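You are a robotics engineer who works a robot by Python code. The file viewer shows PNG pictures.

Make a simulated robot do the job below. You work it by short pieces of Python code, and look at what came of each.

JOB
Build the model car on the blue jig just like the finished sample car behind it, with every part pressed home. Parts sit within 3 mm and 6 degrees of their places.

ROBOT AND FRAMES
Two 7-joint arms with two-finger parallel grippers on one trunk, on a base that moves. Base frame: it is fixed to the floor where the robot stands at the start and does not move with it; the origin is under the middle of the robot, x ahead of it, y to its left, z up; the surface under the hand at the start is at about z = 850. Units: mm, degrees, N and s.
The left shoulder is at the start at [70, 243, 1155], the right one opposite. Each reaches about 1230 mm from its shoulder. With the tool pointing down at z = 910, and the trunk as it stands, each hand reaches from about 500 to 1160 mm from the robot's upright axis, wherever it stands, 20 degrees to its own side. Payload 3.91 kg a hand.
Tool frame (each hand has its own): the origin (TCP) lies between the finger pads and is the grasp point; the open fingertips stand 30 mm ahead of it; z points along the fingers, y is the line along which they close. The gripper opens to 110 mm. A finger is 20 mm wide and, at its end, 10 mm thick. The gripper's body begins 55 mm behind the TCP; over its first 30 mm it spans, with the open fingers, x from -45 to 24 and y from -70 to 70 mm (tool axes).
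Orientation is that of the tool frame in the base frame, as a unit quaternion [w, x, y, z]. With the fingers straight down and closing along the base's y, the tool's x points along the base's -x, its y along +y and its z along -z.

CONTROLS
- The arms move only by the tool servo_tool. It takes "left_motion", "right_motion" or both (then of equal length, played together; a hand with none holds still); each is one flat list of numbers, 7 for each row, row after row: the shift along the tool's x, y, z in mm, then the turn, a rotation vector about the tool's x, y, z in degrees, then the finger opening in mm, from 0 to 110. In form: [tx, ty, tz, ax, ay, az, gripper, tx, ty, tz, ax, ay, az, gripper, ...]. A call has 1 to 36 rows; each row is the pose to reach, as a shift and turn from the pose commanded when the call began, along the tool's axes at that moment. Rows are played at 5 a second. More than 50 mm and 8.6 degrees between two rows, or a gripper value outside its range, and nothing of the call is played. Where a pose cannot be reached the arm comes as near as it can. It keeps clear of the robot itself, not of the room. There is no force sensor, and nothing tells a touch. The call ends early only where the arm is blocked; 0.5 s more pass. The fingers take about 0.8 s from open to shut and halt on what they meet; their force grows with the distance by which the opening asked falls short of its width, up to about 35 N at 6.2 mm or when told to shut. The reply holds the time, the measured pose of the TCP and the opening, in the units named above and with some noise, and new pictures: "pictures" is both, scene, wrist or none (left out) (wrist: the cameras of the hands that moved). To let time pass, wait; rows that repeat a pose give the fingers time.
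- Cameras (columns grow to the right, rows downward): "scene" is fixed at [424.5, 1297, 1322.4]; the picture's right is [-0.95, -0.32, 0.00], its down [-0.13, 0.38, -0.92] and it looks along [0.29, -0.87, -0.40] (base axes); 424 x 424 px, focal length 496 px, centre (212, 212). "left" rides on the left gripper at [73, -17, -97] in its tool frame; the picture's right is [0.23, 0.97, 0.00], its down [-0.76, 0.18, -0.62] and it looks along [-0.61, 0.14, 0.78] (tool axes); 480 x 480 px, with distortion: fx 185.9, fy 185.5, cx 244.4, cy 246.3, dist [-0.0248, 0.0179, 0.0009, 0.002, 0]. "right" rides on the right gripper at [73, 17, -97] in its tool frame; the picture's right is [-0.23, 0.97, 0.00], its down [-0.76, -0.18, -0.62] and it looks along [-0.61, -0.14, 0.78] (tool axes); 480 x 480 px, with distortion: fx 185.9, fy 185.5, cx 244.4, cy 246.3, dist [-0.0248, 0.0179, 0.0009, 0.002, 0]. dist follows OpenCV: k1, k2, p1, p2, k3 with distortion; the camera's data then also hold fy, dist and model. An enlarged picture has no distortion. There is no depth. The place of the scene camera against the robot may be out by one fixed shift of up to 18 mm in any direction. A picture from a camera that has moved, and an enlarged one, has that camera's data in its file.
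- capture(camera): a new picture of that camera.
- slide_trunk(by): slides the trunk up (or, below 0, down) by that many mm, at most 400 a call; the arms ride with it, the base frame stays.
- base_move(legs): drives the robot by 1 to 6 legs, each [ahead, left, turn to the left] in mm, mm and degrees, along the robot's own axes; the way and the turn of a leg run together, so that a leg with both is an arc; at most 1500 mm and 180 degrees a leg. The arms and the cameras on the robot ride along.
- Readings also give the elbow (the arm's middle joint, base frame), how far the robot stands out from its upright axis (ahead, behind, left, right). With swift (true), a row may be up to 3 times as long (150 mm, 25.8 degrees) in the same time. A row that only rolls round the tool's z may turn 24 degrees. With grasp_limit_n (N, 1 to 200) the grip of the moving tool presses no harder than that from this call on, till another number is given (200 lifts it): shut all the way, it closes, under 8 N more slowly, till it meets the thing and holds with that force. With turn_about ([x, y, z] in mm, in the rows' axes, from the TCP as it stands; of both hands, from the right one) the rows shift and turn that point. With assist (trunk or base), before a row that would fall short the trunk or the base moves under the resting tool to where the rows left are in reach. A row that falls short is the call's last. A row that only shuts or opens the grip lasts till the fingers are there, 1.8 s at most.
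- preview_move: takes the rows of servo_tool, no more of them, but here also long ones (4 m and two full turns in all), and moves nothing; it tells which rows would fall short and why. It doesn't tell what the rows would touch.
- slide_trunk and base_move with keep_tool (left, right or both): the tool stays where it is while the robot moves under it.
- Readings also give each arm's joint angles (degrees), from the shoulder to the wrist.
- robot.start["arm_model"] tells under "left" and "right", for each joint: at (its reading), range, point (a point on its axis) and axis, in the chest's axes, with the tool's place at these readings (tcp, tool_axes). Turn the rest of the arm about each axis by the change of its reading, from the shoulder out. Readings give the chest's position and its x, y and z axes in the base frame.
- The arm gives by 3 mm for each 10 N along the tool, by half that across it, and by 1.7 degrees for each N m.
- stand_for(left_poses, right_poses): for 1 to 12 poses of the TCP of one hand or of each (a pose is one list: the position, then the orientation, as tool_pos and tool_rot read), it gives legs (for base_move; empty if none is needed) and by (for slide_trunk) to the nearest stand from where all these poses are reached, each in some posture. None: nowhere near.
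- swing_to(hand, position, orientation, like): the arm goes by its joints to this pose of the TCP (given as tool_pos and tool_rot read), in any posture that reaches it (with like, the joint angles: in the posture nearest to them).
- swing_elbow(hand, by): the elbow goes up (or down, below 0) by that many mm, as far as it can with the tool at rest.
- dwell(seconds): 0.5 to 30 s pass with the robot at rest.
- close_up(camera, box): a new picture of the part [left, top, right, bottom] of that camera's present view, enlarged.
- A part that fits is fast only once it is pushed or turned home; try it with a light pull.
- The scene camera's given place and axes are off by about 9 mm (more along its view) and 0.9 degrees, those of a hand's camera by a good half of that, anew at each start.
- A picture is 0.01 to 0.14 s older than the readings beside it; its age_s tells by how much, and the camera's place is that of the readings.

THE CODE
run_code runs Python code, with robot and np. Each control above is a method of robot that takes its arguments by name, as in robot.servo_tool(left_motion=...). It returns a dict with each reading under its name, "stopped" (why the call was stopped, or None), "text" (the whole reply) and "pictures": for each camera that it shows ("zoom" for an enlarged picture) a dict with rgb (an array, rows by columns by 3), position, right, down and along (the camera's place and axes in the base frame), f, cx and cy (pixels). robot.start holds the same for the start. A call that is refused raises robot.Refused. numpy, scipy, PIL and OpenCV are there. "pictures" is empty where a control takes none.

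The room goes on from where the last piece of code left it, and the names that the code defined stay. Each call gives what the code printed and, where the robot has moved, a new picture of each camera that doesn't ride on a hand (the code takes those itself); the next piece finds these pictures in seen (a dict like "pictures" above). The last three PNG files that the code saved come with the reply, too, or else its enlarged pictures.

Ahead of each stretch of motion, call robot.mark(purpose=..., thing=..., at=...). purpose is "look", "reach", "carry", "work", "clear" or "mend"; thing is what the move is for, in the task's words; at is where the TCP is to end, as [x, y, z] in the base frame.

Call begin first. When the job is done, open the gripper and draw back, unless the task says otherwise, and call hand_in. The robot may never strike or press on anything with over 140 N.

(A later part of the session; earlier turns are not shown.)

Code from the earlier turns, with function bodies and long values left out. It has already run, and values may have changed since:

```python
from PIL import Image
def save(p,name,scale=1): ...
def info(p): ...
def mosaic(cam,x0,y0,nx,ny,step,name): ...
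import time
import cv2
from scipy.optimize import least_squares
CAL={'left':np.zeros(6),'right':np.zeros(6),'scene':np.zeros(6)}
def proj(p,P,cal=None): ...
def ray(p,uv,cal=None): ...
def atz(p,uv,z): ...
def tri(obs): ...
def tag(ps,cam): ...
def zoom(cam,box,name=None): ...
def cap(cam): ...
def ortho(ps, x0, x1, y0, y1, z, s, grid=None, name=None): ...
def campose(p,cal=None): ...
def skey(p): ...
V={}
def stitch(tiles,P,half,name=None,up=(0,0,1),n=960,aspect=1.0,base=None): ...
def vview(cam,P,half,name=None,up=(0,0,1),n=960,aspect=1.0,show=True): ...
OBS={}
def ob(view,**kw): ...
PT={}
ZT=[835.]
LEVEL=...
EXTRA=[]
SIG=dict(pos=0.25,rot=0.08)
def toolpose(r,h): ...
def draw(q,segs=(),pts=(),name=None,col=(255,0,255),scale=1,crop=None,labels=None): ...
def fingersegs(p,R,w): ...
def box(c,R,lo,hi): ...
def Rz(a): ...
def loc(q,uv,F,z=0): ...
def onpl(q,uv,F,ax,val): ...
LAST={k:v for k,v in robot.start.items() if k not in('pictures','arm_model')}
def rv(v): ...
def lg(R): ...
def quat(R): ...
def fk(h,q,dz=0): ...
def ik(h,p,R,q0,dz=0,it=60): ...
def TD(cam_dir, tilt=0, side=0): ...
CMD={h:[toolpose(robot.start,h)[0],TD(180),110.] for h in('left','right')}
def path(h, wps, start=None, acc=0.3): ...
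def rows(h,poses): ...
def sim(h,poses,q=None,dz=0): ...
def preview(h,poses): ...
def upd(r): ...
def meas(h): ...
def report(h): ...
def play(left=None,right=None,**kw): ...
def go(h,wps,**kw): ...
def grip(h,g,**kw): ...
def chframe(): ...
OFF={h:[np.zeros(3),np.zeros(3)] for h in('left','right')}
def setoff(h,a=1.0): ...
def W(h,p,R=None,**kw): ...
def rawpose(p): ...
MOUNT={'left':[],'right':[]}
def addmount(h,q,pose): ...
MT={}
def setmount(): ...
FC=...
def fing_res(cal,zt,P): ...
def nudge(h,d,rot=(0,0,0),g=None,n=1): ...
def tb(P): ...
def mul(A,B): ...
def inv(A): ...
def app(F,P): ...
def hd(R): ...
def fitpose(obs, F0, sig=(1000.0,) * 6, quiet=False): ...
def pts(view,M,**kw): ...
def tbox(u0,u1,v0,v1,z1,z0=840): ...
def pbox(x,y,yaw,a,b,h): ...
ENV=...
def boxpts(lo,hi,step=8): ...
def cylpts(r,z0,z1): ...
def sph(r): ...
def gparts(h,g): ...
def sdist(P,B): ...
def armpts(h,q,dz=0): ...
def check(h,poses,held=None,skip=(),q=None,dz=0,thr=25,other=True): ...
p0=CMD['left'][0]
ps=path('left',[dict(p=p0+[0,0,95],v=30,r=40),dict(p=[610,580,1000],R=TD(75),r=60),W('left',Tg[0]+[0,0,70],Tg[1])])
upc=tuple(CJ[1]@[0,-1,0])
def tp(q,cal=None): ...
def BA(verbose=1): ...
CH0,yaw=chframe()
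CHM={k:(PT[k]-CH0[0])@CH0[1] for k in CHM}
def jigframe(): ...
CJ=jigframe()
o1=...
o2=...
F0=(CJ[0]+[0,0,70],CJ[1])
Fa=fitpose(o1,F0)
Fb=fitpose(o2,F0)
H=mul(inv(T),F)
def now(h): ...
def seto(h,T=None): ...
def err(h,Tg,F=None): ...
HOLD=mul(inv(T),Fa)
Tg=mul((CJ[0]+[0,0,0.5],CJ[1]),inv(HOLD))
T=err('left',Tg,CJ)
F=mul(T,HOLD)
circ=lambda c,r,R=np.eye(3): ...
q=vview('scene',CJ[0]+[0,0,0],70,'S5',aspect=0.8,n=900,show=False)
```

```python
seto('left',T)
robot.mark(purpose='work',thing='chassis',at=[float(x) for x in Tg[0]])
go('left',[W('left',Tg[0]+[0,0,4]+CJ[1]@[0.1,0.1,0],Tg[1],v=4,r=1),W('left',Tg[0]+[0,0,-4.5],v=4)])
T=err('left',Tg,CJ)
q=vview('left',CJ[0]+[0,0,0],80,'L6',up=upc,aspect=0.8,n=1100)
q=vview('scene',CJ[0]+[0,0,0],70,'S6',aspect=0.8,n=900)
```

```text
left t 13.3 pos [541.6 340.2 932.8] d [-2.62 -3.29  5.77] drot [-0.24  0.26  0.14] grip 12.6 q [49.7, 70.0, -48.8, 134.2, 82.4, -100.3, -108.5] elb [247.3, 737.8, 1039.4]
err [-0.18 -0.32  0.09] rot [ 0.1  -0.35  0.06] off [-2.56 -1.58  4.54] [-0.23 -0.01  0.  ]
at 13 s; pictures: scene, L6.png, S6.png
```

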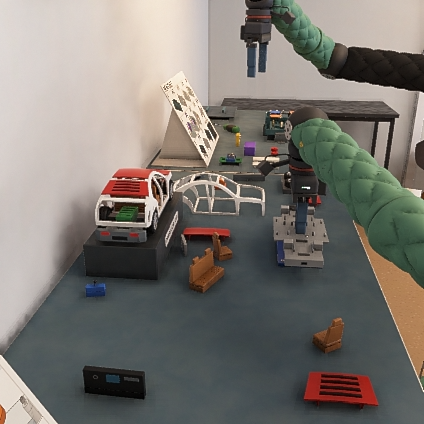

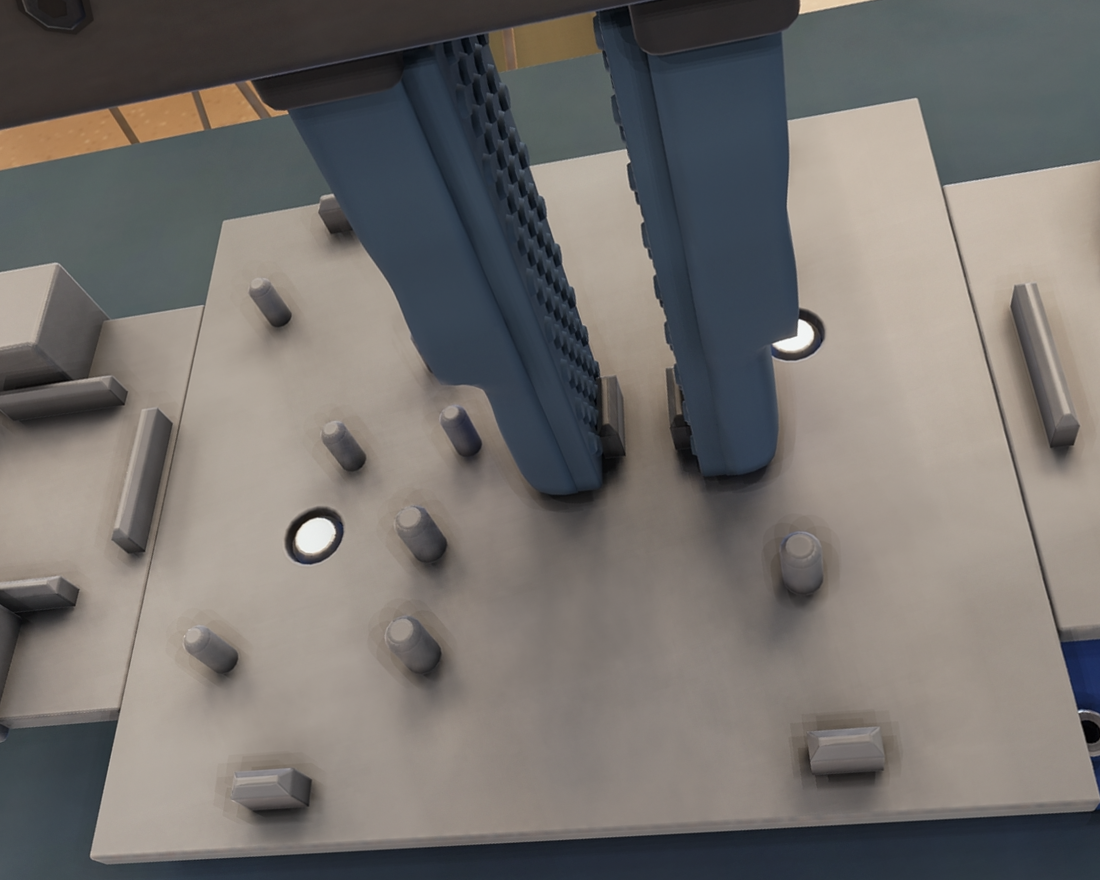

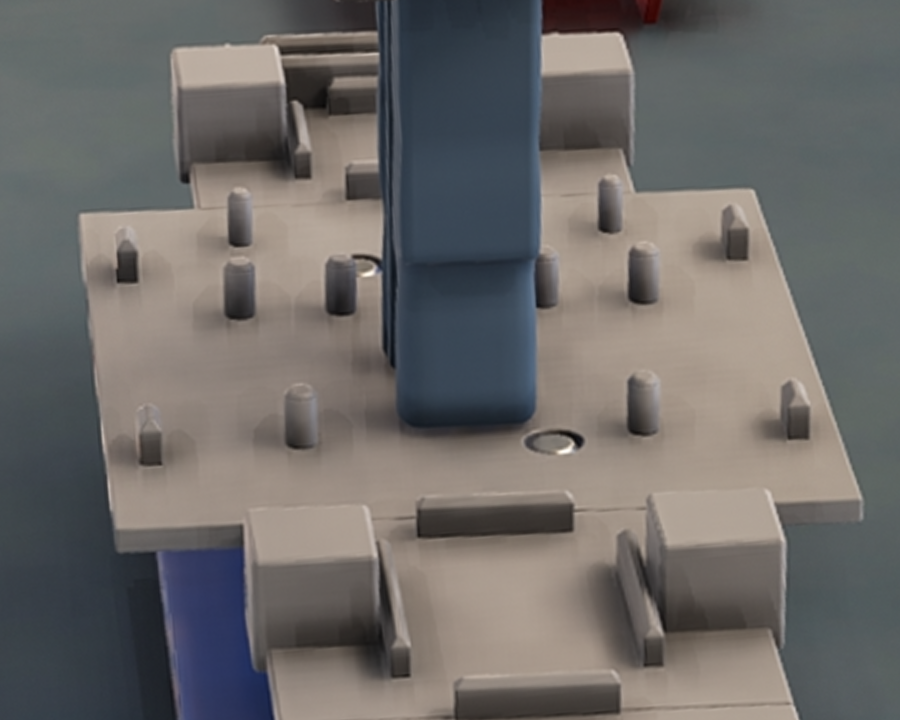

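```python
play(left=nudge('left',[0,0,4.5+2.5],n=2))
T=err('left',Tg,CJ)
q=vview('scene',CJ[0]+[0,0,0],70,'S7',aspect=0.8,n=900)
```

```text
left t 13.9 pos [541.6 340.2 932.8] d [-2.62 -3.29 -1.23] drot [-0.24  0.26  0.14] grip 12.6 q [49.8, 70.0, -48.7, 134.4, 82.5, -100.4, -108.4] elb [247.1, 738.0, 1040.5]
err [-0.22 -0.26  0.05] rot [ 0.06 -0.37  0.05] off [-2.52 -1.54 -2.5 ] [-0.26  0.02 -0.  ]
at 14 s; pictures: scene, S7.png
```

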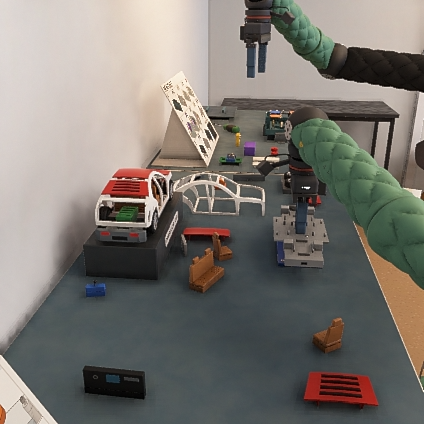

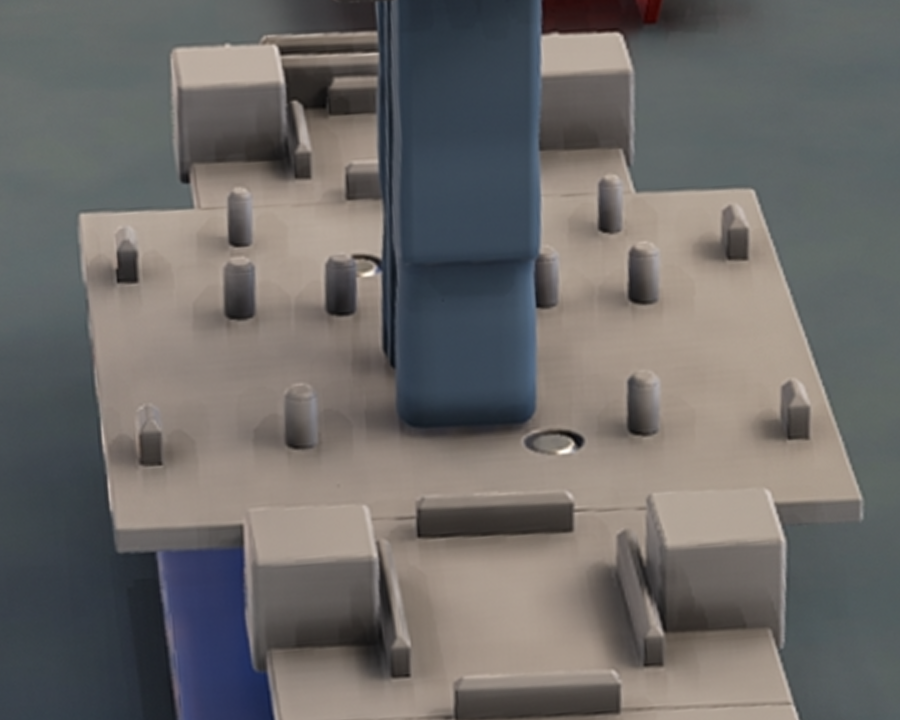

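```python
a=dict(chFR=(223,220),chRR=(917,98),chFL=(90,856),hF=(314,535),dashR=(259,285),dashL=(194,636),s3=(410,518),s4=(401,629),g1=(333,428),g2=(452,412),b2=(801,544))
b=dict(chFL=(79,214),chFR=(752,189),chRR=(862,500),chRL=(116,531),hR=(554,442),b1=(643,375),b2=(300,388),s1=(644,246),s4=(239,261),dashL=(239,191),dashR=(610,179))
CAR=fitpose(pts('L6',CHM,**a)+pts('S6',CHM,**b),CJ,sig=(9,9,9,.05,.05,9))
print((CAR[0]-CJ[0])@CJ[1])
vview('scene',[868,635,862],35,'S_sh',aspect=0.8,n=600)
vview('scene',[728,832,872],60,'S_dash',aspect=0.7,n=900)
q=stitch(V['L0mid']['tiles'],[868,635,862],35,'L0sh',n=600,aspect=0.8)
Image.fromarray(np.hstack([V['S_sh']['rgb'],q['rgb']])).save('S_sh.png')
```

```text
fit [544.47 327.41 901.48] yaw -77.35 tilt [-0.01 -0.01] d [-0.18  0.16  1.4   0.01 -0.01  0.07] sd [0.05 0.08 0.08 0.04 0.04 0.06]
 res [1.5 4.2 1.6 0.9 3.9 0.6 4.2 1.3 3.1 2.3 1.4 2.7 2.7 2.  2.3 2.4 0.7 1.1 1.9 1.2 2.9 1.4]
[-0.2  -0.14  1.4 ]
at 14 s; pictures: S_dash.png, S_sh.png
```

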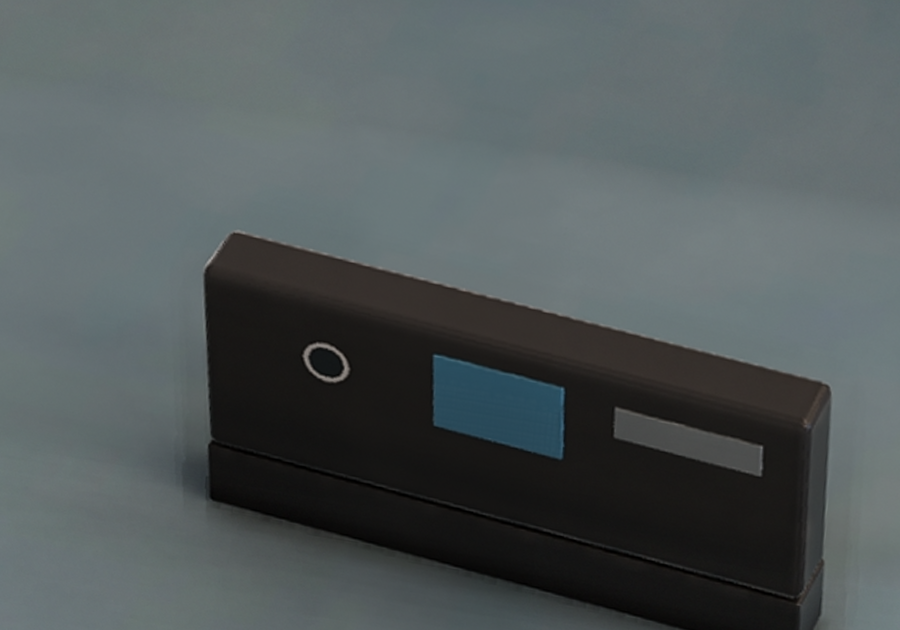

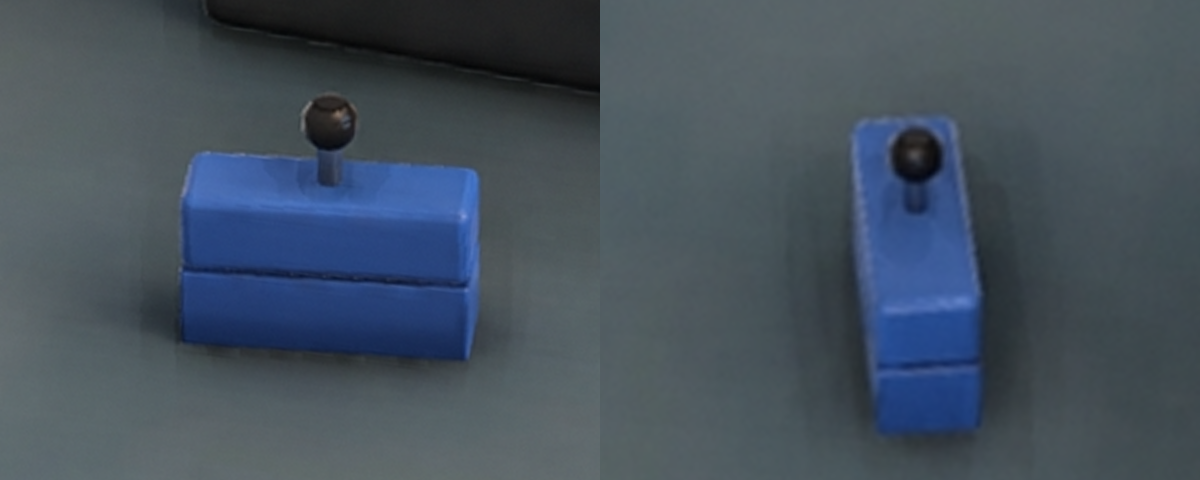

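```python
ob('L6',sFL=(1091,732),**{'c_'+k:v for k,v in a.items()});ob('S6',**{'c_'+k:v for k,v in b.items()})
for k in list(OBS):
    if k.startswith('c_') and k not in PT: PT[k]=app(CAR,CHM[k[2:]])
def rigid2d(A,B):
    a=A-A.mean(0);b=B-B.mean(0);th=np.degrees(np.arctan2((a[:,0]*b[:,1]-a[:,1]*b[:,0]).sum(),(a[:,:2]*b[:,:2]).sum()));R=Rz(th);return (B.mean(0)-R@A.mean(0),R)
def ch_res(cal,zt,P):
    ks=[k for k in CHM if 'c_'+k in P]
    A=np.array([P[k] for k in ks]);B=np.array([P['c_'+k] for k in ks]);F=rigid2d(A,B);return (app(F,A)-B)/0.1
EXTRA[:]=[fing_res,ch_res]
def carframe():
    global CHM,CH0
    CH0,_=chframe();CHM={k:(PT[k]-CH0[0])@CH0[1] for k in CHM}
    ks=[k for k in CHM if 'c_'+k in OBS and len(OBS['c_'+k])>1]
    return rigid2d(np.array([CHM[k] for k in ks]),np.array([PT['c_'+k] for k in ks]))
t0=time.time();BA();print(time.time()-t0)
CAR=carframe();print(CAR[0],hd(CAR[1]));zt=ZT[0]
print({k:v for k,v in CHM.items()})
A=atz(V['S_sh'],(182,341),zt);B=atz(V['S_sh'],(470,360),zt);C=atz(V['L0sh'],(278,433),zt);D=atz(V['L0sh'],(379,429),zt)
K,e=tri([(V['S_sh'],(331,121)),(V['L0sh'],(316,155))])
print(A,B,C,D,K,e,np.linalg.norm(A-B),np.linalg.norm(C-D),np.degrees(np.arctan2(*(A-B)[1::-1])))
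sy=np.degrees(np.arctan2(*(A-B)[1::-1]));SH=(np.r_[K[:2],zt],Rz(sy))
print([onpl(V['S_sh'],u,SH,1,6) for u in[(182,341),(470,360),(184,269),(466,286),(186,203),(462,216)]])
A=atz(V['S0ch'],(464,591),zt);B=atz(V['S0ch'],(780,679),zt);C=atz(V['S0ch'],(793,652),zt);dy=np.degrees(np.arctan2(*(A-B)[1::-1]))
print(A,B,C,np.linalg.norm(A-B),np.linalg.norm(C-B),dy)
DA=((A+B)/2+Rz(dy-90)@[6,0,0],Rz(dy-90))
print(DA[0],[onpl(V['S_dash'],u,DA,0,-6) for u in[(211,499),(211,441),(326,362),(205,272),(808,424),(302,360),(350,365),(434,355),(563,459)]])
```

```text
left [ 4.38 -6.03 -9.67  0.21  0.13  0.79]
right [ 0.44 -4.31  0.38 -0.24 -0.25  0.25]
scene [  0.85  -5.09 -21.51   1.24   0.43  -0.25]
mtleft [-0.1   0.08 -0.02 -0.01 -0.01 -0.  ]
mtright [-0.03  0.12  0.02 -0.01 -0.    0.  ]
L0jig [ 0.07 -0.04  0.06 -0.06 -0.03 -0.02]
L6 [-0.02 -0.23  0.18 -0.01  0.06  0.04]
L4 [ 0.08  0.23 -0.    0.04 -0.01  0.02]
L1ch [ 0.34 -0.46 -0.43  0.06 -0.02  0.02]
L2ch [-0.46  0.65  0.15  0.07 -0.01 -0.07]
R0a [-0.04 -0.09 -0.   -0.02 -0.   -0.  ]
zt 850.39 cost 40.8 dof 240
42.14663219451904
[544.44 326.83 901.28] -77.3839173987337
{'chFR': array([ 60.94, -55.32,   0.07]), 'chRR': array([-60.9 , -55.41,  -0.  ]), 'chRL': array([-60.83,  55.41,  -0.06]), 'chFL': array([60.79, 55.32, -0.  ]), 'hF': array([34.96, 11.95, -0.01]), 'hR': array([-36.05, -12.23,  -0.01]), 'dashR': array([ 45.74, -29.89,   9.22]), 'dashL': array([45.68, 30.22,  9.32]), 's1': array([ 16.83, -31.97,   9.31]), 's2': array([ 16.95, -16.21,   9.3 ]), 's3': array([17.01, 15.77,  9.3 ]), 's4': array([16.91, 31.88,  9.3 ]), 'g1': array([29.85, -0.03,  9.29]), 'g2': array([11.86, -0.02,  9.27]), 'b1': array([-32.94, -26.16,   9.32]), 'b2': array([-33.11,  25.94,   9.33])}
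[877.69 645.78 850.39] [847.27 630.81 850.39] [848.08 630.06 850.39] [852.97 619.48 850.39] [865.76 632.37 877.46] [0.12 0.12] 33.90664362440612 11.652399253028673 26.199471870158202
[array([16.73,  6.  , -0.46]), array([-17.2 ,   6.  ,  -0.46]), array([16.42,  6.  ,  9.34]), array([-16.64,   6.  ,   9.52]), array([16.12,  6.  , 18.24]), array([-16.08,   6.  ,  18.86])]
[748.49 860.   850.39] [666.14 845.09 850.39] [668.31 834.98 850.39] 83.69077875485655 10.337372809393136 10.261004354651254
[708.38 846.64 850.39] [array([-6.  , 41.75, -0.18]), array([-6.  , 41.44, 10.12]), array([-6.  , 24.47, 29.07]), array([-6.  , 41.42, 38.85]), array([ -6.  , -41.43,  39.79]), array([-6.  , 27.89, 28.33]), array([-6.  , 21.07, 29.64]), array([-6.  ,  9.26, 35.03]), array([-6.  , -8.7 , 23.35])]
at 14 s; pictures: none, as the robot has not moved
```

```python
def bx(x0,x1,y0,y1,z0,z1,R=np.eye(3),c=(0,0,0)):
    return (np.array(c,float)+R@np.array([(x0+x1)/2,(y0+y1)/2,(z0+z1)/2]),R,np.array([x1-x0,y1-y0,z1-z0])/2)
def tf(F,B):return (app(F,B[0]),F[1]@B[1],B[2])
def bsegs(B):
    c,R,h=B;o=[]
    for ax in range(3):
        for s1 in(-1,1):
            for s2 in(-1,1):
                a=np.zeros(3);a[(ax+1)%3]=s1;a[(ax+2)%3]=s2;b=a.copy();a[ax]=-1;b[ax]=1
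                o.append(np.array([c+R@(a*h),c+R@(b*h)]))
    return o
def hidden(c,P,boxes,shrink=0.15):
    hid=np.zeros(len(P),bool)
    for bc,R,h in boxes:
        o=(c-bc)@R;d=(P-c)@R;d=np.where(np.abs(d)<1e-9,1e-9,d);hh=h-shrink
        t1=(-hh-o)/d;t2=(hh-o)/d;tn=np.minimum(t1,t2).max(1);tx=np.maximum(t1,t2).min(1)
        hid|=(tn<tx)&(tn<1)&(tx>0)
    return hid
def gboxes(T,g):
    o=[bx(-25,24,-58,58,-102,-55)]
    for s in(1,-1):
        for a,b,z0,z1 in((g/2,g/2+12.3,4,30.3),(g/2,g/2+16,-56,6)):
            o.append(bx(-10.6,10.6,min(s*a,s*b),max(s*a,s*b),z0,z1))
    return [tf(T,B) for B in o]
class Mod:
    def __init__(s,boxes,lines=None,extra=(),occ=()):
        s.boxes=list(boxes)+list(occ);s.lines=[np.array(l,float) for l in ((lines if lines is not None else [g for B in boxes for g in bsegs(B)]))]+[np.array(l,float) for l in extra]
        P=[];D=[]
        for l in s.lines:
            for a,b in zip(l[:-1],l[1:]):
                L=np.linalg.norm(b-a);n=max(1,int(L/0.8))
                for t in(np.arange(n)+.5)/n:
                    if len(l)==2 and L>4 and (t*L<1.2 or (1-t)*L<1.2):continue
                    P.append(a+t*(b-a));D.append((b-a)/L)
        s.P=np.array(P);s.D=np.array(D)
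    def vis(s,q,F,occ=()):
        c,R=campose(q);Pw=app(F,s.P);uv=proj(q,Pw);H,Wd=q['rgb'].shape[:2]
        ok=(uv[:,0]>8)&(uv[:,0]<Wd-8)&(uv[:,1]>8)&(uv[:,1]<H-8)&((Pw-c)@R[:,2]>5)
        ok&=~hidden(c,Pw,[tf(F,B) for B in s.boxes]);ok&=~hidden(c,Pw,occ,0)
        return ok
    def pts(s,step=6):return np.vstack([boxpts(-B[2],B[2],step)@B[1].T+B[0] for B in s.boxes])
    def at(s,F):return [tf(F,B) for B in s.boxes]
def efit(views,M,F0,occ=(),sig=(2,2,2,2,2,2),rad=(1.8,1.0,0.5,0.35),axes=None,quiet=False):
    A=np.eye(3) if axes is None else axes
    def F(x):return (F0[0]+A@x[:3],rv(A@x[3:])@F0[1])
    x=np.zeros(6);ims={}
    for v in views:
        ims[v]=cv2.GaussianBlur(np.sqrt(V[v]['rgb'].astype(np.float32)+8)*16,(0,0),1.0)
    for rr in rad:
        f=F(x);data=[]
        for v in views:
            q=V[v];ok=M.vis(q,f,occ)
            if ok.sum()<3:continue
            P=M.P[ok];Pw=app(f,P);uv=proj(q,Pw);t=proj(q,app(f,P+0.1*M.D[ok]))-uv;tl=np.linalg.norm(t,axis=1);t/=tl[:,None]+1e-12;n=np.c_[-t[:,1],t[:,0]]
            sc=q['f']/np.linalg.norm(f[0]-campose(q)[0]);r=max(rr*sc,2.5);s=np.arange(-np.ceil(r)-1,np.ceil(r)+1.01,0.5)
            S=0
            for k in(-2,0,2):
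                U=(uv[:,None]+s[None,:,None]*n[:,None]+k*t[:,None]-0.5).astype(np.float32)
                S=S+cv2.remap(ims[v],U[...,0],U[...,1],cv2.INTER_LINEAR)/3
            G=np.linalg.norm(S[:,2:]-S[:,:-2],axis=2);s1=s[1:-1]
            pk=np.zeros_like(G,bool);pk[:,1:-1]=(G[:,1:-1]>=G[:,2:])&(G[:,1:-1]>=G[:,:-2])
            Sc=np.sqrt(G)*pk*np.exp(-0.5*(s1/r)**2);i=Sc.argmax(1);g=G[np.arange(len(i)),i]
            good=(g>3.0)&(Sc.max(1)>0)&(tl>0.03*sc)
            w=np.clip(g/10,0,1)**.5*np.clip(tl/(0.1*sc),0,1)
            data.append((q,P[good],(uv+s1[i][:,None]*n)[good],n[good],w[good],sc))
        def res(x):
            f=F(x);o=[]
            for q,P,u,n,w,sc in data:
                e=((proj(q,app(f,P))-u)*n).sum(1)/sc;c=max(rr*0.3,0.15)
                o.append(w*np.sign(e)*np.sqrt(np.log1p((e/c)**2))*c/(0.6 if q['cam']!='scene' else 1.0))
            return np.r_[np.concatenate(o),x/np.array(sig,float)]
        so=least_squares(res,x,diff_step=None,max_nfev=15);x=so.x
    f=F(x)
    if not quiet:
        e=[np.abs(((proj(q,app(f,P))-u)*n).sum(1)/sc) for q,P,u,n,w,sc in data]
        print('efit d',x,'sd',np.sqrt(np.diag(np.linalg.pinv(so.jac.T@so.jac))),'n',[len(a) for a in e],'med',[round(float(np.median(a)),2) for a in e if len(a)])
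    return f
COLS=[(255,0,255),(0,255,0),(0,255,255),(255,255,0)]
def overlay(v,items,occ=(),points=()):
    q=V[v];a=q['rgb'].copy()
    for k,(M,F) in enumerate(items):
        oc=list(occ)+[B for j,(M2,F2) in enumerate(items) if j!=k for B in M2.at(F2)]
        ok=M.vis(q,F,oc)
        for u in proj(q,app(F,M.P[ok])):cv2.circle(a,(int((u[0]-.5)*16),int((u[1]-.5)*16)),9,COLS[k%4],-1,cv2.LINE_AA,4)
    for P in points:
        u=proj(q,P)
        if np.abs(u).max()<5000:cv2.circle(a,(int((u[0]-.5)*16),int((u[1]-.5)*16)),32,(255,255,0),1,cv2.LINE_AA,4)
    return a
def show(ims,name='a.png'):
    H=max(i.shape[0] for i in ims);Image.fromarray(np.hstack([np.pad(i,((0,H-i.shape[0]),(0,0),(0,0))) for i in ims])).save(name)
def rect(x0,x1,y0,y1,z):return [[(x0,y0,z),(x1,y0,z)],[(x1,y0,z),(x1,y1,z)],[(x1,y1,z),(x0,y1,z)],[(x0,y1,z),(x0,y0,z)]]
cb=[bx(-60.85,60.85,-55.4,55.4,-3.6,0),bx(60,126.4,-35.8,35.8,-3.6,0),bx(-144.5,-60,-35.8,35.8,-3.6,0),bx(108.5,126.4,-35.8,35.8,-14.3,0),bx(-144.5,-126.4,-35.8,35.8,-14.3,0)]
blk=[bx(x-8.8,x+8.8,min(s*20.8,s*38.4),max(s*20.8,s*38.4),-3,14) for x in(89.2,-94) for s in(1,-1)]
lines=rect(-60.85,60.85,-55.4,55.4,0)+[[(60.85,s*35.8,0),(126.4,s*35.8,0)] for s in(1,-1)]+[[(-60.85,s*35.8,0),(-144.5,s*35.8,0)] for s in(1,-1)]+[[(x,-35.8,0),(x,35.8,0)] for x in(126.4,-144.5)]
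lines+=[circ(CHM[k]*[1,1,0],4.6) for k in('hF','hR')]
for k in('dashR','dashL','s1','s2','s3','s4','g1','g2','b1','b2'):lines.append(circ(CHM[k]*[1,1,0]+[0,0,9.4],1.35 if k[0] in'sb' else 1.0)[::3])
MCH=Mod(cb+blk,lines)
T=tp(V['L6']);occ=gboxes(T,12.5)
t0=time.time();F=efit(['L6'],MCH,CAR,occ,axes=CAR[1]);print(time.time()-t0)
F2=efit(['S6'],MCH,CAR,occ,axes=CAR[1],sig=(.01,2,2,2,2,2))
show([overlay('L6',[(MCH,F)],occ)])
```

```text
efit d [ 0.09  1.01  0.47 -0.21  0.37 -0.03] sd [0.07 0.06 0.1  0.15 0.16 0.07] n [597] med [0.06]
0.40056467056274414
efit d [-0.   -0.13  0.08 -0.02 -0.12  0.11] sd [0.01 0.17 0.1  0.17 0.09 0.15] n [698] med [0.09]
at 14 s; pictures: a.png
```

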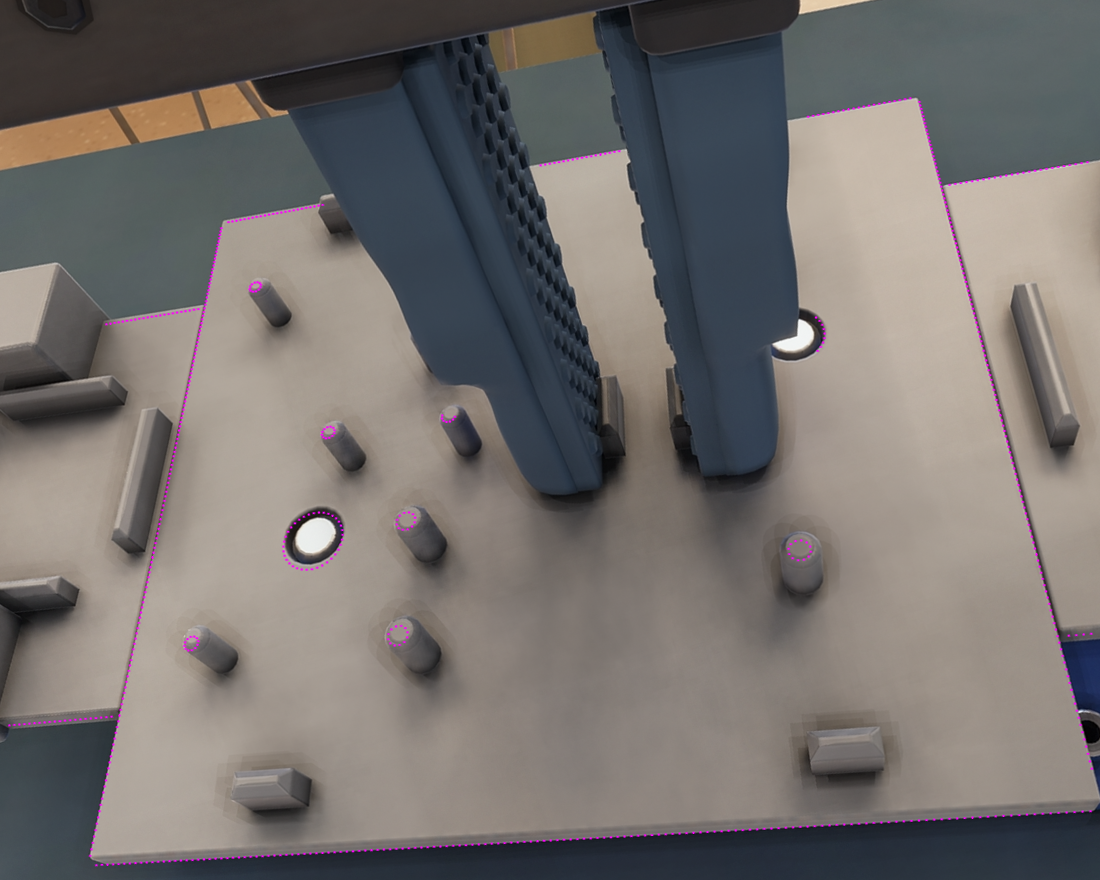

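```python
class Mod:
    def __init__(s,boxes,extra=(),occ=(),sil=True,lines=None):
        s.boxes=list(boxes)+list(occ);L0=[np.array(g,float) for g in (lines if lines is not None else [g for B in boxes for g in bsegs(B)])];s.lines=L0+[np.array(l,float) for l in extra]
        P=[];D=[];A=[]
        for j,l in enumerate(s.lines):
            for a,b in zip(l[:-1],l[1:]):
                L=np.linalg.norm(b-a);n=max(1,int(L/0.8))
                for t in(np.arange(n)+.5)/n:
                    if len(l)==2 and L>4 and (t*L<1.2 or (1-t)*L<1.2):continue
                    P.append(a+t*(b-a));D.append((b-a)/L);A.append(j>=len(L0) or not sil)
        s.P=np.array(P);s.D=np.array(D);s.A=np.array(A)
    def vis(s,q,F,occ=()):
        c,R=campose(q);Pw=app(F,s.P);uv=proj(q,Pw);H,Wd=q['rgb'].shape[:2];B=s.at(F)
        ok=(uv[:,0]>8)&(uv[:,0]<Wd-8)&(uv[:,1]>8)&(uv[:,1]<H-8)&((Pw-c)@R[:,2]>5)
        ok&=~hidden(c,Pw,B);ok&=~hidden(c,Pw,occ,0)
        m=np.cross(Pw-c,s.D@F[1].T);m/=np.linalg.norm(m,axis=1)[:,None]+1e-9
        h1=hidden(c,c+3*(Pw+0.4*m-c),B,0);h2=hidden(c,c+3*(Pw-0.4*m-c),B,0)
        return ok&(s.A|~(h1&h2))
    def pts(s,step=6):return np.vstack([boxpts(-B[2],B[2],step)@B[1].T+B[0] for B in s.boxes])
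    def at(s,F):return [tf(F,B) for B in s.boxes]
ex=[circ(CHM[k]*[1,1,0],4.6) for k in('hF','hR')]+[circ(CHM[k]*[1,1,0]+[0,0,9.4],1.35 if k[0] in'sb' else 1.0)[::3] for k in('dashR','dashL','s1','s2','s3','s4','g1','g2','b1','b2')]
ex+=[[(s*60.85,-35,0),(s*60.85,35,0)] for s in(1,-1)]
cb=[bx(-60.85,60.85,-55.4,55.4,-3.6,0),bx(60,126.4,-35.8,35.8,-3.6,0),bx(-144.5,-60,-35.8,35.8,-3.6,0),bx(108.5,126.4,-35.8,35.8,-14.3,0),bx(-144.5,-126.4,-35.8,35.8,-14.3,0)]
MCH=Mod(cb,ex,occ=blk)
F=efit(['L6'],MCH,CAR,occ,axes=CAR[1]);F=efit(['L6'],MCH,CAR,occ,axes=CAR[1],sig=(1,1,1,.1,.1,.3))
F2=efit(['S6'],MCH,CAR,occ,axes=CAR[1],sig=(.01,2,2,2,2,2))
MSH=Mod([bx(-17,17,-6,6,0,9.6),bx(-16.7,16.7,-5.8,5.8,9.6,19.7)],occ=[bx(-3,3,-3,3,19,30)])
SH=(np.array([865.6,632.4,zt]),Rz(26.2))
SH=efit(['S_sh','L0sh'],MSH,SH,sig=(2,2,.3,.01,.01,3));print(SH[0],hd(SH[1]))
show([overlay(v,[(MSH,SH)]) for v in('S_sh','L0sh')])
ENV['chassis']=tf(CAR,bx(-145,127,-39,39,-15,14));ENV['chplate']=tf(CAR,bx(-61,61,-56,56,-4,10))
gS=SH[0]+[0,0,10+30];RS=TD(hd(SH[1])+90)
OFF['left']=[np.array([-2.3,-1.3,0.0]),np.zeros(3)]
p0,R0c,_=CMD['left']
ps=[(p0+[0,0,-2.3],R0c,19)]
ps+=path('left',[dict(p=p0+[0,0,55],r=30,g=19),dict(p=[715,565,1000],R=TD(80),g=40,r=60),W('left',gS+[0,0,75],RS,g=48,r=35),W('left',gS,v=22)],start=ps[-1])
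check('left',ps,skip=('shifter',));print(preview('left',ps))
```

```text
efit d [-0.06  0.2   0.16 -0.01 -0.06  0.06] sd [0.05 0.05 0.09 0.11 0.12 0.06] n [667] med [0.01]
efit d [-0.05  0.21  0.17  0.   -0.02  0.04] sd [0.05 0.05 0.08 0.07 0.07 0.05] n [666] med [0.0]
efit d [-0.   -0.1   0.06 -0.09 -0.21  0.08] sd [0.01 0.15 0.11 0.19 0.11 0.17] n [852] med [0.13]
efit d [ 0.1  -0.18 -0.07  0.    0.    0.4 ] sd [0.2  0.13 0.24 0.01 0.01 0.54] n [85, 160] med [0.11, 0.14]
[865.7  632.22 850.32] 26.598559574582257
left 22 rows; ik err 0.3 q end [  60.   55.  -48.   71.   68. -100.  -55.] {'fing-table': (9.0, 21), 'palm-sample': (22.6, 14), 'fing-jigb': (-0.3, 0), 'fing-chassis': (-13.6, 0), 'fing-chplate': (-4.6, 0)}
every row is in reach
at 14 s; pictures: scene, a.png
```

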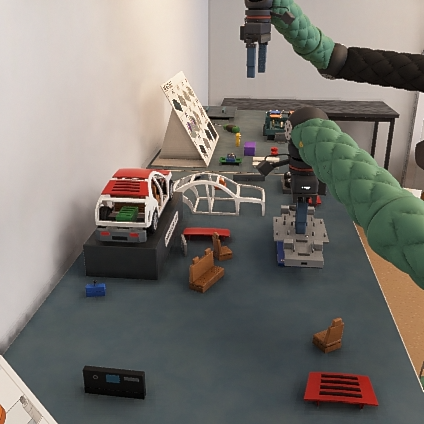

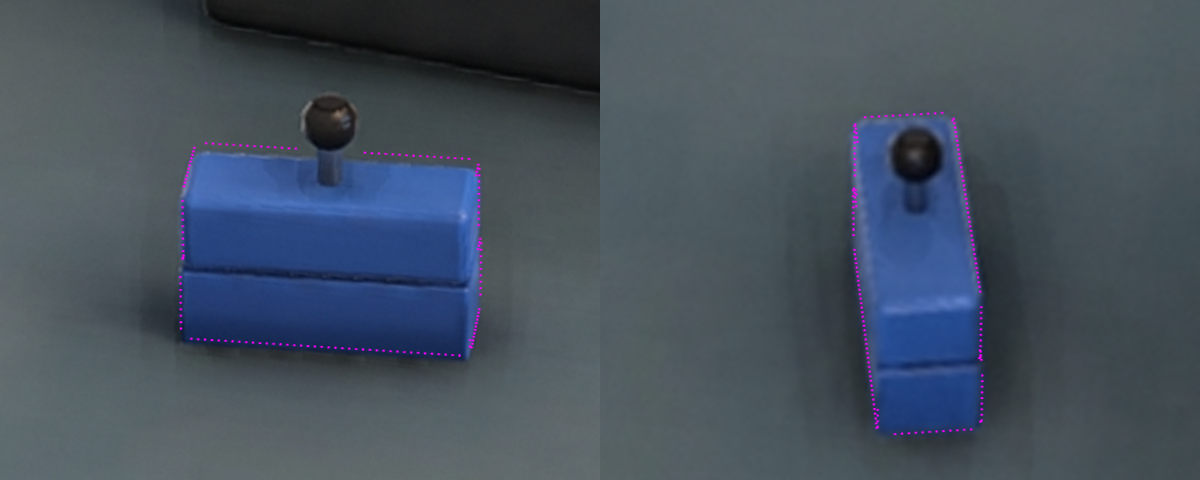

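```python
MSH=Mod([bx(-17,17,-6,6,0,9.6),bx(-16.5,16.5,-5.6,5.6,9.6,18.7)],occ=[bx(-3,3,-3,3,18,30)])
def mark(p,t,at):robot.mark(purpose=p,thing=t,at=[round(float(x),1) for x in at])
mark('clear','chassis',p0);grip('left',19)
mark('reach','gear lever block',gS)
ps=path('left',[dict(p=p0+[0,0,55],r=30,g=19),dict(p=[715,570,1005],R=TD(80),g=40,r=60),W('left',gS+[0,0,80],RS,g=48,r=35),W('left',gS,v=22)])
play(left=ps)
T=err('left',(gS,RS),SH)
def handview(h,name,P,half,n=700,aspect=0.85):
    T=now(h);return vview(h,P,half,name,up=tuple(-T[1][:,2]-0.5*T[1][:,0]),n=n,aspect=aspect,show=False)
handview('left','Lsh1',SH[0]+[0,0,12],38);vview('scene',SH[0]+[0,0,12],38,'Ssh1',n=500,aspect=1,show=False)
occ=gboxes(T,48)
F=efit(['Lsh1'],MSH,SH,occ,sig=(2,2,.3,.1,.1,3),axes=SH[1])
show([overlay(v,[(MSH,F)],occ) for v in('Lsh1','Ssh1')])
print((T[0]-F[0])@F[1])
```

```text
left t 14.8 pos [541.8 341.5 935. ] d [-2.42 -1.99  0.97] drot [-0.11  0.16  0.03] grip 19.3 q [50.1, 69.9, -48.7, 134.4, 82.6, -100.8, -108.4] elb [247.8, 741.4, 1041.6]
left t 19.6 pos [865.4 632.8 892.1] d [-2.6  -0.72  1.78] drot [-0.2   0.12 -0.1 ] grip 47.9 q [59.6, 56.0, -47.4, 73.5, 69.1, -100.1, -54.1] elb [363.2, 675.3, 1013.9]
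err [0.69 1.63 0.41] rot [-0.01  0.19 -0.05] off [-2.42  0.47  0.41] [-0.09  0.17 -0.05]
efit d [ 0.64  0.6   0.06  0.   -0.   -0.22] sd [0.12 0.19 0.28 0.1  0.1  0.54] n [162] med [0.1]
[ 0.04  1.04 40.35]
at 20 s; pictures: scene, a.png
```

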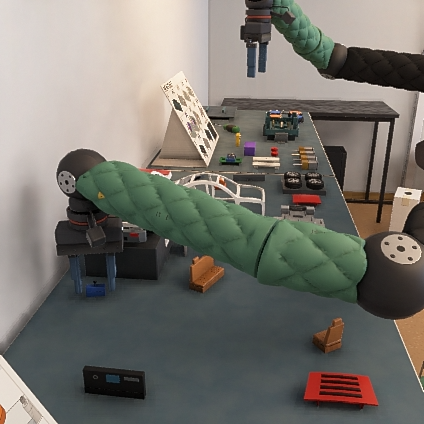

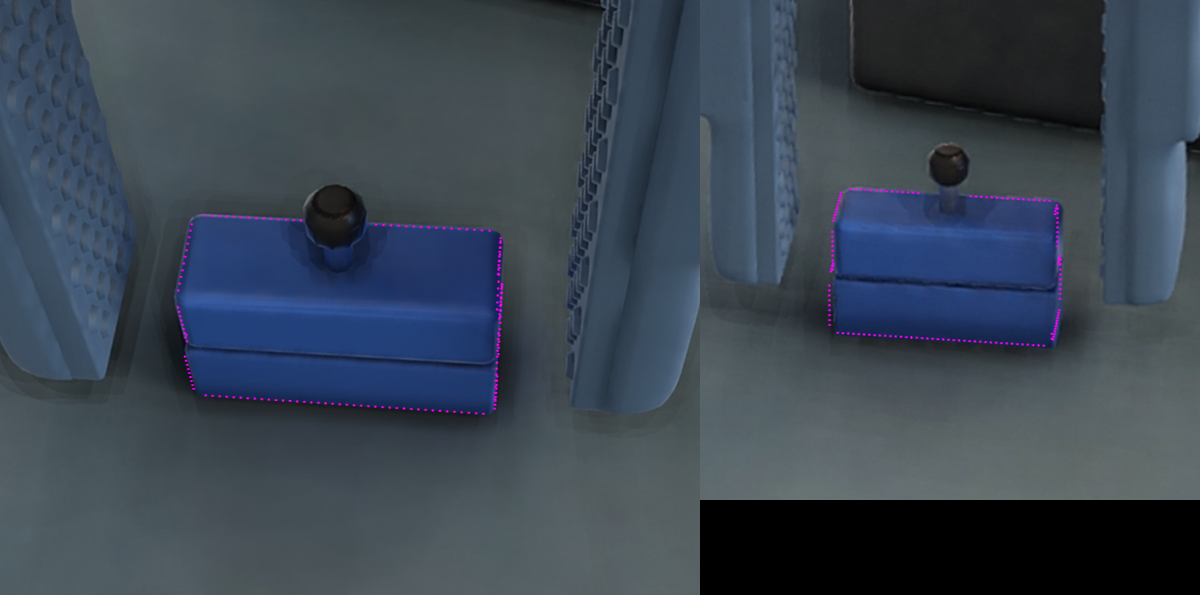

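```python
def gw(h):return LAST[h+'_gripper_width']
def inhand(h,M,Fe,name,half=38,zc=12,sig=(2,2,.3,.5,.5,3),n=700):
    T=now(h);handview(h,name,app(Fe,[0,0,zc]),half,n=n);occ=gboxes(T,gw(h))
    F=efit([name],M,Fe,occ,sig=sig,axes=Fe[1]);H=mul(inv(T),F)
    print('hold',H[0],'axes',lg(H[1]));return H,overlay(name,[(M,F)],occ)
PLACED=[]
def crop(a,v,P,half):
    q=V[v];u=proj(q,P);r=half*q['f']/np.linalg.norm(P-campose(q)[0]);H,Wd=a.shape[:2]
    return a[int(max(0,u[1]-r*0.9)):int(min(H,u[1]+r*0.9)),int(max(0,u[0]-r)):int(min(Wd,u[0]+r))]
def hover(h,M,H,L,name,half=85,ph=45,zc=10,sig=(1,1,.25,.7,.7,1.5),scene=True,n=1300):
    # L: the part's place in the car frame. Returns tool error (car frame) and the refreshed hold
    T=now(h);Fp=mul(T,H);P=app(Fp,[0,0,zc])
    handview(h,name,P,half,n=n,aspect=0.9)
    occ=gboxes(T,gw(h));pl=[B for m,l in PLACED for B in m.at(mul(CAR,l))]
    Fp=efit([name],M,Fp,occ+pl,sig=sig,axes=Fp[1])
    big=[(c,R,hh+1.0) for c,R,hh in M.at(Fp)+pl]
    Fc=efit([name],MCH,CAR,occ+big,sig=(.8,.8,.5,.1,.1,.2),axes=CAR[1])
    Lp=mul(inv(Fc),Fp);e=Lp[0]-L[0];r=lg(Lp[1]@L[1].T)
    print('PART err in car frame',e,'rot',r,'| off',T[0]-CMD[h][0])
    ims=[crop(overlay(name,[(M,Fp),(MCH,Fc)],occ+pl),name,P,ph)]
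    if scene:
        vview('scene',P,ph,name+'s',n=520,aspect=1.0,show=False);ims.append(overlay(name+'s',[(M,mul(CAR,Lp)),(MCH,CAR)],occ+pl))
    show(ims)
    return dict(e=e,r=r,H=mul(inv(T),Fp),T=T,Fp=Fp,Fc=Fc,Lp=Lp)
def fixto(h,S,L,d,dR=True):
    # commanded pose that puts the part at L shifted by d (car frame)
    Ft=mul(S['Fc'],(L[0]+np.array(d,float),L[1] if dR else S['Lp'][1]));Tt=mul(Ft,inv(S['H']));c=CMD[h]
    return dict(p=c[0]+Tt[0]-S['T'][0],R=Tt[1]@S['T'][1].T@c[1])
def partnow(h,S,L):
    T=now(h);Lp=mul(inv(S['Fc']),mul(T,S['H']));print('part by tool',Lp[0]-L[0],lg(Lp[1]@L[1].T),'give',(T[0]-CMD[h][0])-(S['T'][0]-S['c']))
    return Lp
grip('left',0)
HOLD,im=inhand('left',MSH,F,'Lsh2');show([im],'b.png')
LSH=((CHM['g1']+CHM['g2'])/2*[1,1,0],np.eye(3));print(LSH[0])
Tg=mul(mul(CAR,LSH),inv(HOLD));print(Tg[0],hd(Tg[1]))
del ENV['shifter']
OFF['left']=[np.array([-2.3,-1.5,0.0]),np.zeros(3)]
p0=CMD['left'][0]
ps=path('left',[dict(p=p0+[0,0,100],r=45),dict(p=[715,570,1005],R=TD(80),r=60),W('left',Tg[0]+[0,0,60],Tg[1],r=35),W('left',Tg[0]+[0,0,13],v=18)])
check('left',ps,app(HOLD,MSH.pts()))
```

```text
left t 20.4 pos [865.3 632.8 891.6] d [-2.7  -0.72  1.28] drot [-0.29  0.18 -0.1 ] grip 32.8 q [59.6, 56.0, -47.4, 73.4, 69.2, -100.2, -54.2] elb [362.7, 673.8, 1012.9]
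efit d [ 0.06  1.19 -0.02 -0.01 -0.01 -0.16] sd [0.21 0.2  0.29 0.45 0.48 0.6 ] n [94] med [0.06]
hold [-0.18  0.32 39.11] axes [126.88 127.3   -0.4 ]
[20.86 -0.03  0.  ]
[549.12 306.58 940.39] 12.80645340153995
left 21 rows; ik err 0.3 q end [  53.   64.  -49.  133.   83. -105. -105.] {'fing-table': (18.7, 0), 'held-table': (9.5, 0), 'fing-jigb': (21.3, 20), 'held-jigb': (12.3, 20), 'fing-chassis': (8.0, 20), 'held-chassis': (-1.0, 20), 'fing-chplate': (12.0, 20), 'held-chplate': (3.0, 20)}
at 20 s; pictures: scene, b.png
```

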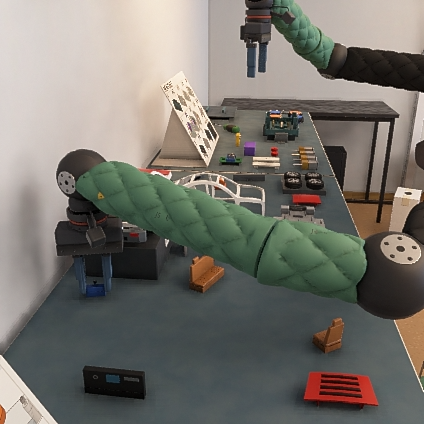

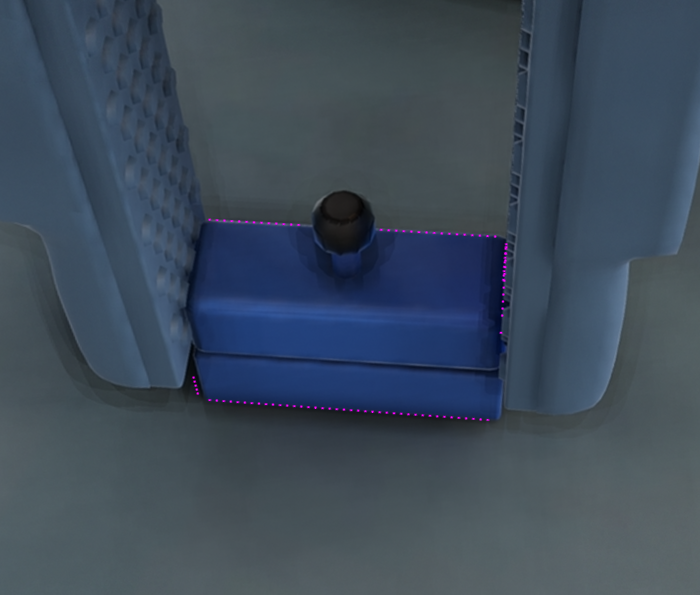

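```python
def station(name,occ,M=None,F=None,sig=(1,1,1,.12,.12,.15),quiet=False):
    M=M or MCH;F=F or CAR;q=V[name];k=skey(q);CAL.pop(k,None)
    Fc=efit([name],M,F,occ,sig=sig,axes=F[1],quiet=quiet);D=mul(F,inv(Fc));c,_=campose(q)
    CAL[k]=np.r_[app(D,c)-c,lg(D[1])]
def hover(h,M,H,L,name,half=90,ph=42,zc=10,sig=(1.2,1.2,.8,.7,.7,1.5),scene=True,n=1400,ctr=None):
    T=now(h);Fp=mul(T,H);P=app(Fp,[0,0,zc])
    handview(h,name,P if ctr is None else app(CAR,ctr),half,n=n,aspect=0.9)
    occ=gboxes(T,gw(h));pl=[B for m,l in PLACED for B in m.at(mul(CAR,l))]
    station(name,occ+[(c,R,hh+1.5) for c,R,hh in M.at(Fp)+pl])
    T=tp(V[name]);Fp=mul(T,H);occ=gboxes(T,gw(h));vs=[name]
    if scene: vview('scene',P,ph,name+'s',n=560,aspect=0.95,show=False);vs.append(name+'s')
    Fp=efit(vs if scene==1 else vs[:1],M,Fp,occ+pl+MCH.at(CAR),sig=sig,axes=CAR[1])
    Lp=mul(inv(CAR),Fp);e=Lp[0]-L[0];r=lg(Lp[1]@L[1].T)
    print('PART err in car frame',e,'rot',r,'| off',T[0]-CMD[h][0],'hold',mul(inv(T),Fp)[0])
    ims=[crop(overlay(name,[(M,Fp),(MCH,CAR)],occ+pl),name,P,ph)]
    if scene:ims.append(overlay(name+'s',[(M,Fp),(MCH,CAR)],occ+pl))
    show(ims)
    return dict(e=e,r=r,H=mul(inv(T),Fp),T=T,Fp=Fp,Lp=Lp,c=(CMD[h][0].copy(),CMD[h][1].copy()))
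def fixto(S,L,d,dR=True,**kw):
    Ft=mul(CAR,(L[0]+np.array(d,float),L[1] if dR else S['Lp'][1]));Tt=mul(Ft,inv(S['H']));c=S['c']
    return dict(p=c[0]+Tt[0]-S['T'][0],R=Tt[1]@S['T'][1].T@c[1],**kw)
mark('carry','gear lever block',Tg[0])
play(left=ps)
S=hover('left',MSH,HOLD,LSH,'Hsh')
```

```text
left t 25.0 pos [549.3 305.8 955.5] d [-2.12 -2.28  2.11] drot [-0.03  0.08  0.05] grip 32.8 q [56.9, 65.6, -53.1, 134.3, 84.4, -103.7, -103.6] elb [292.6, 724.0, 1036.5]
efit d [-0.1  -0.59  0.46 -0.06 -0.15  0.03] sd [0.05 0.04 0.08 0.08 0.06 0.04] n [810] med [0.07]
efit d [-0.04 -0.01  0.    0.02  0.08  0.34] sd [0.24 0.35 0.56 0.59 0.64 0.58] n [93, 16] med [0.01, 0.38]
PART err in car frame [-0.72 -0.29 14.17] rot [-0.14  0.13  0.21] | off [-2.61 -0.91  1.16] hold [-0.19  0.28 39.11]
at 25 s; pictures: scene, a.png
```

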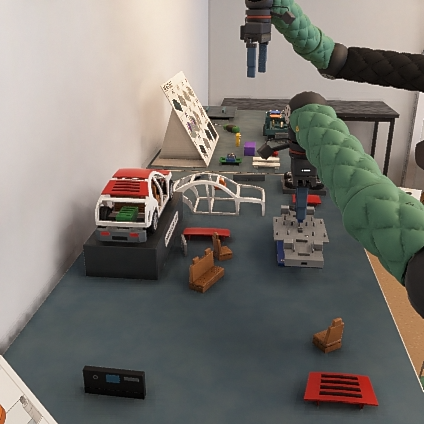

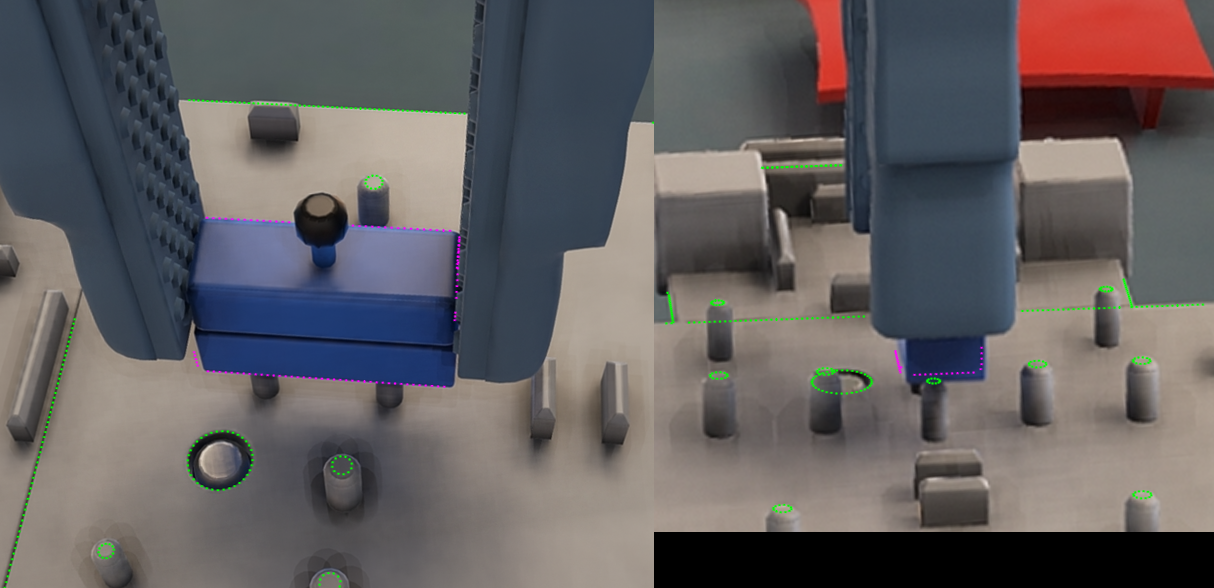

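```python
def efit(views,M,F0,occ=(),sig=(2,2,2,2,2,2),rad=(1.8,1.2,0.8,0.5,0.35),axes=None,quiet=False,clicks=()):
    A=np.eye(3) if axes is None else axes
    def F(x):return (F0[0]+A@x[:3],rv(A@x[3:])@F0[1])
    x=np.zeros(6);ims={}
    for v in views:
        ims[v]=cv2.GaussianBlur(np.sqrt(V[v]['rgb'].astype(np.float32)+8)*16,(0,0),1.0)
    def cres(f):
        o=[np.zeros(0)]
        for v,P,uv in clicks:
            Pw=app(f,P);o.append((proj(V[v],Pw)-np.array(uv))/(V[v]['f']/np.linalg.norm(Pw-campose(V[v])[0]))/0.15)
        return np.concatenate(o)
    if clicks: x=least_squares(lambda x:np.r_[cres(F(x)),x/np.array(sig,float)],x).x
    for rr in rad:
        f=F(x);data=[]
        for v in views:
            q=V[v];ok=M.vis(q,f,occ)
            if ok.sum()<3:continue
            P=M.P[ok];Pw=app(f,P);uv=proj(q,Pw);t=proj(q,app(f,P+0.1*M.D[ok]))-uv;tl=np.linalg.norm(t,axis=1);t/=tl[:,None]+1e-12;n=np.c_[-t[:,1],t[:,0]]
            sc=q['f']/np.linalg.norm(f[0]-campose(q)[0]);r=max(rr*sc,2.5);s=np.arange(-np.ceil(r)-1,np.ceil(r)+1.01,0.5)
            S=0
            for k in(-2,0,2):
                U=(uv[:,None]+s[None,:,None]*n[:,None]+k*t[:,None]-0.5).astype(np.float32)
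                S=S+cv2.remap(ims[v],U[...,0],U[...,1],cv2.INTER_LINEAR)/3
            G=np.linalg.norm(S[:,2:]-S[:,:-2],axis=2);s1=s[1:-1]
            pk=np.zeros_like(G,bool);pk[:,1:-1]=(G[:,1:-1]>=G[:,2:])&(G[:,1:-1]>=G[:,:-2])
            Sc=np.sqrt(G)*pk*np.exp(-0.5*(s1/r)**2);i=Sc.argmax(1);g=G[np.arange(len(i)),i]
            good=(g>3.0)&(Sc.max(1)>0)&(tl>0.03*sc)
            w=np.clip(g/8,0,1)**.5*np.clip(tl/(0.1*sc),0,1)*min(1,np.sqrt(80/max(good.sum(),1)))
            data.append((q,P[good],(uv+s1[i][:,None]*n)[good],n[good],w[good],sc))
        def res(x):
            f=F(x);o=[cres(f)]
            for q,P,u,n,w,sc in data:
                e=((proj(q,app(f,P))-u)*n).sum(1)/sc;c=max(rr*0.5,0.2)
                o.append(w*np.sign(e)*np.sqrt(np.log1p((e/c)**2))*c/0.35)
            return np.r_[np.concatenate(o),x/np.array(sig,float)]
        so=least_squares(res,x,max_nfev=15);x=so.x
    f=F(x)
    if not quiet:
        e=[np.abs(((proj(q,app(f,P))-u)*n).sum(1)/sc) for q,P,u,n,w,sc in data]
        print('efit d',x,'sd',np.sqrt(np.diag(np.linalg.pinv(so.jac.T@so.jac))),'n',[len(a) for a in e],'med',[round(float(np.median(a)),2) for a in e if len(a)])
    return f
def refit(h,S,M,L,name,clicks=(),sig=(1.5,1.5,1.5,.7,.7,1.5),views=None,ph=42,zc=10,rad=(1.8,1.2,0.8,0.5,0.35)):
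    T=S['T'];occ=gboxes(T,gw(h));pl=[B for m,l in PLACED for B in m.at(mul(CAR,l))]
    Fp=efit(views or [name,name+'s'],M,S['Fp'],occ+pl+MCH.at(CAR),sig=sig,axes=CAR[1],clicks=clicks,rad=rad)
    Lp=mul(inv(CAR),Fp);e=Lp[0]-L[0];r=lg(Lp[1]@L[1].T);print('PART err',e,'rot',r,'hold',mul(inv(T),Fp)[0])
    P=app(Fp,[0,0,zc])
    show([crop(overlay(name,[(M,Fp),(MCH,CAR)],occ+pl),name,P,ph)]+([overlay(name+'s',[(M,Fp),(MCH,CAR)],occ+pl)] if name+'s' in V else []))
    return dict(S,e=e,r=r,H=mul(inv(T),Fp),Fp=Fp,Lp=Lp)
S=refit('left',S,MSH,LSH,'Hsh',ph=28)
```

```text
efit d [-0.08 -0.68 -1.22  0.71  0.11 -0.13] sd [0.19 0.12 0.16 0.45 0.57 0.44] n [97, 28] med [0.05, 0.14]
PART err [-0.8  -0.96 12.95] rot [0.57 0.24 0.09] hold [-0.86  0.21 40.33]
at 25 s; pictures: a.png
```

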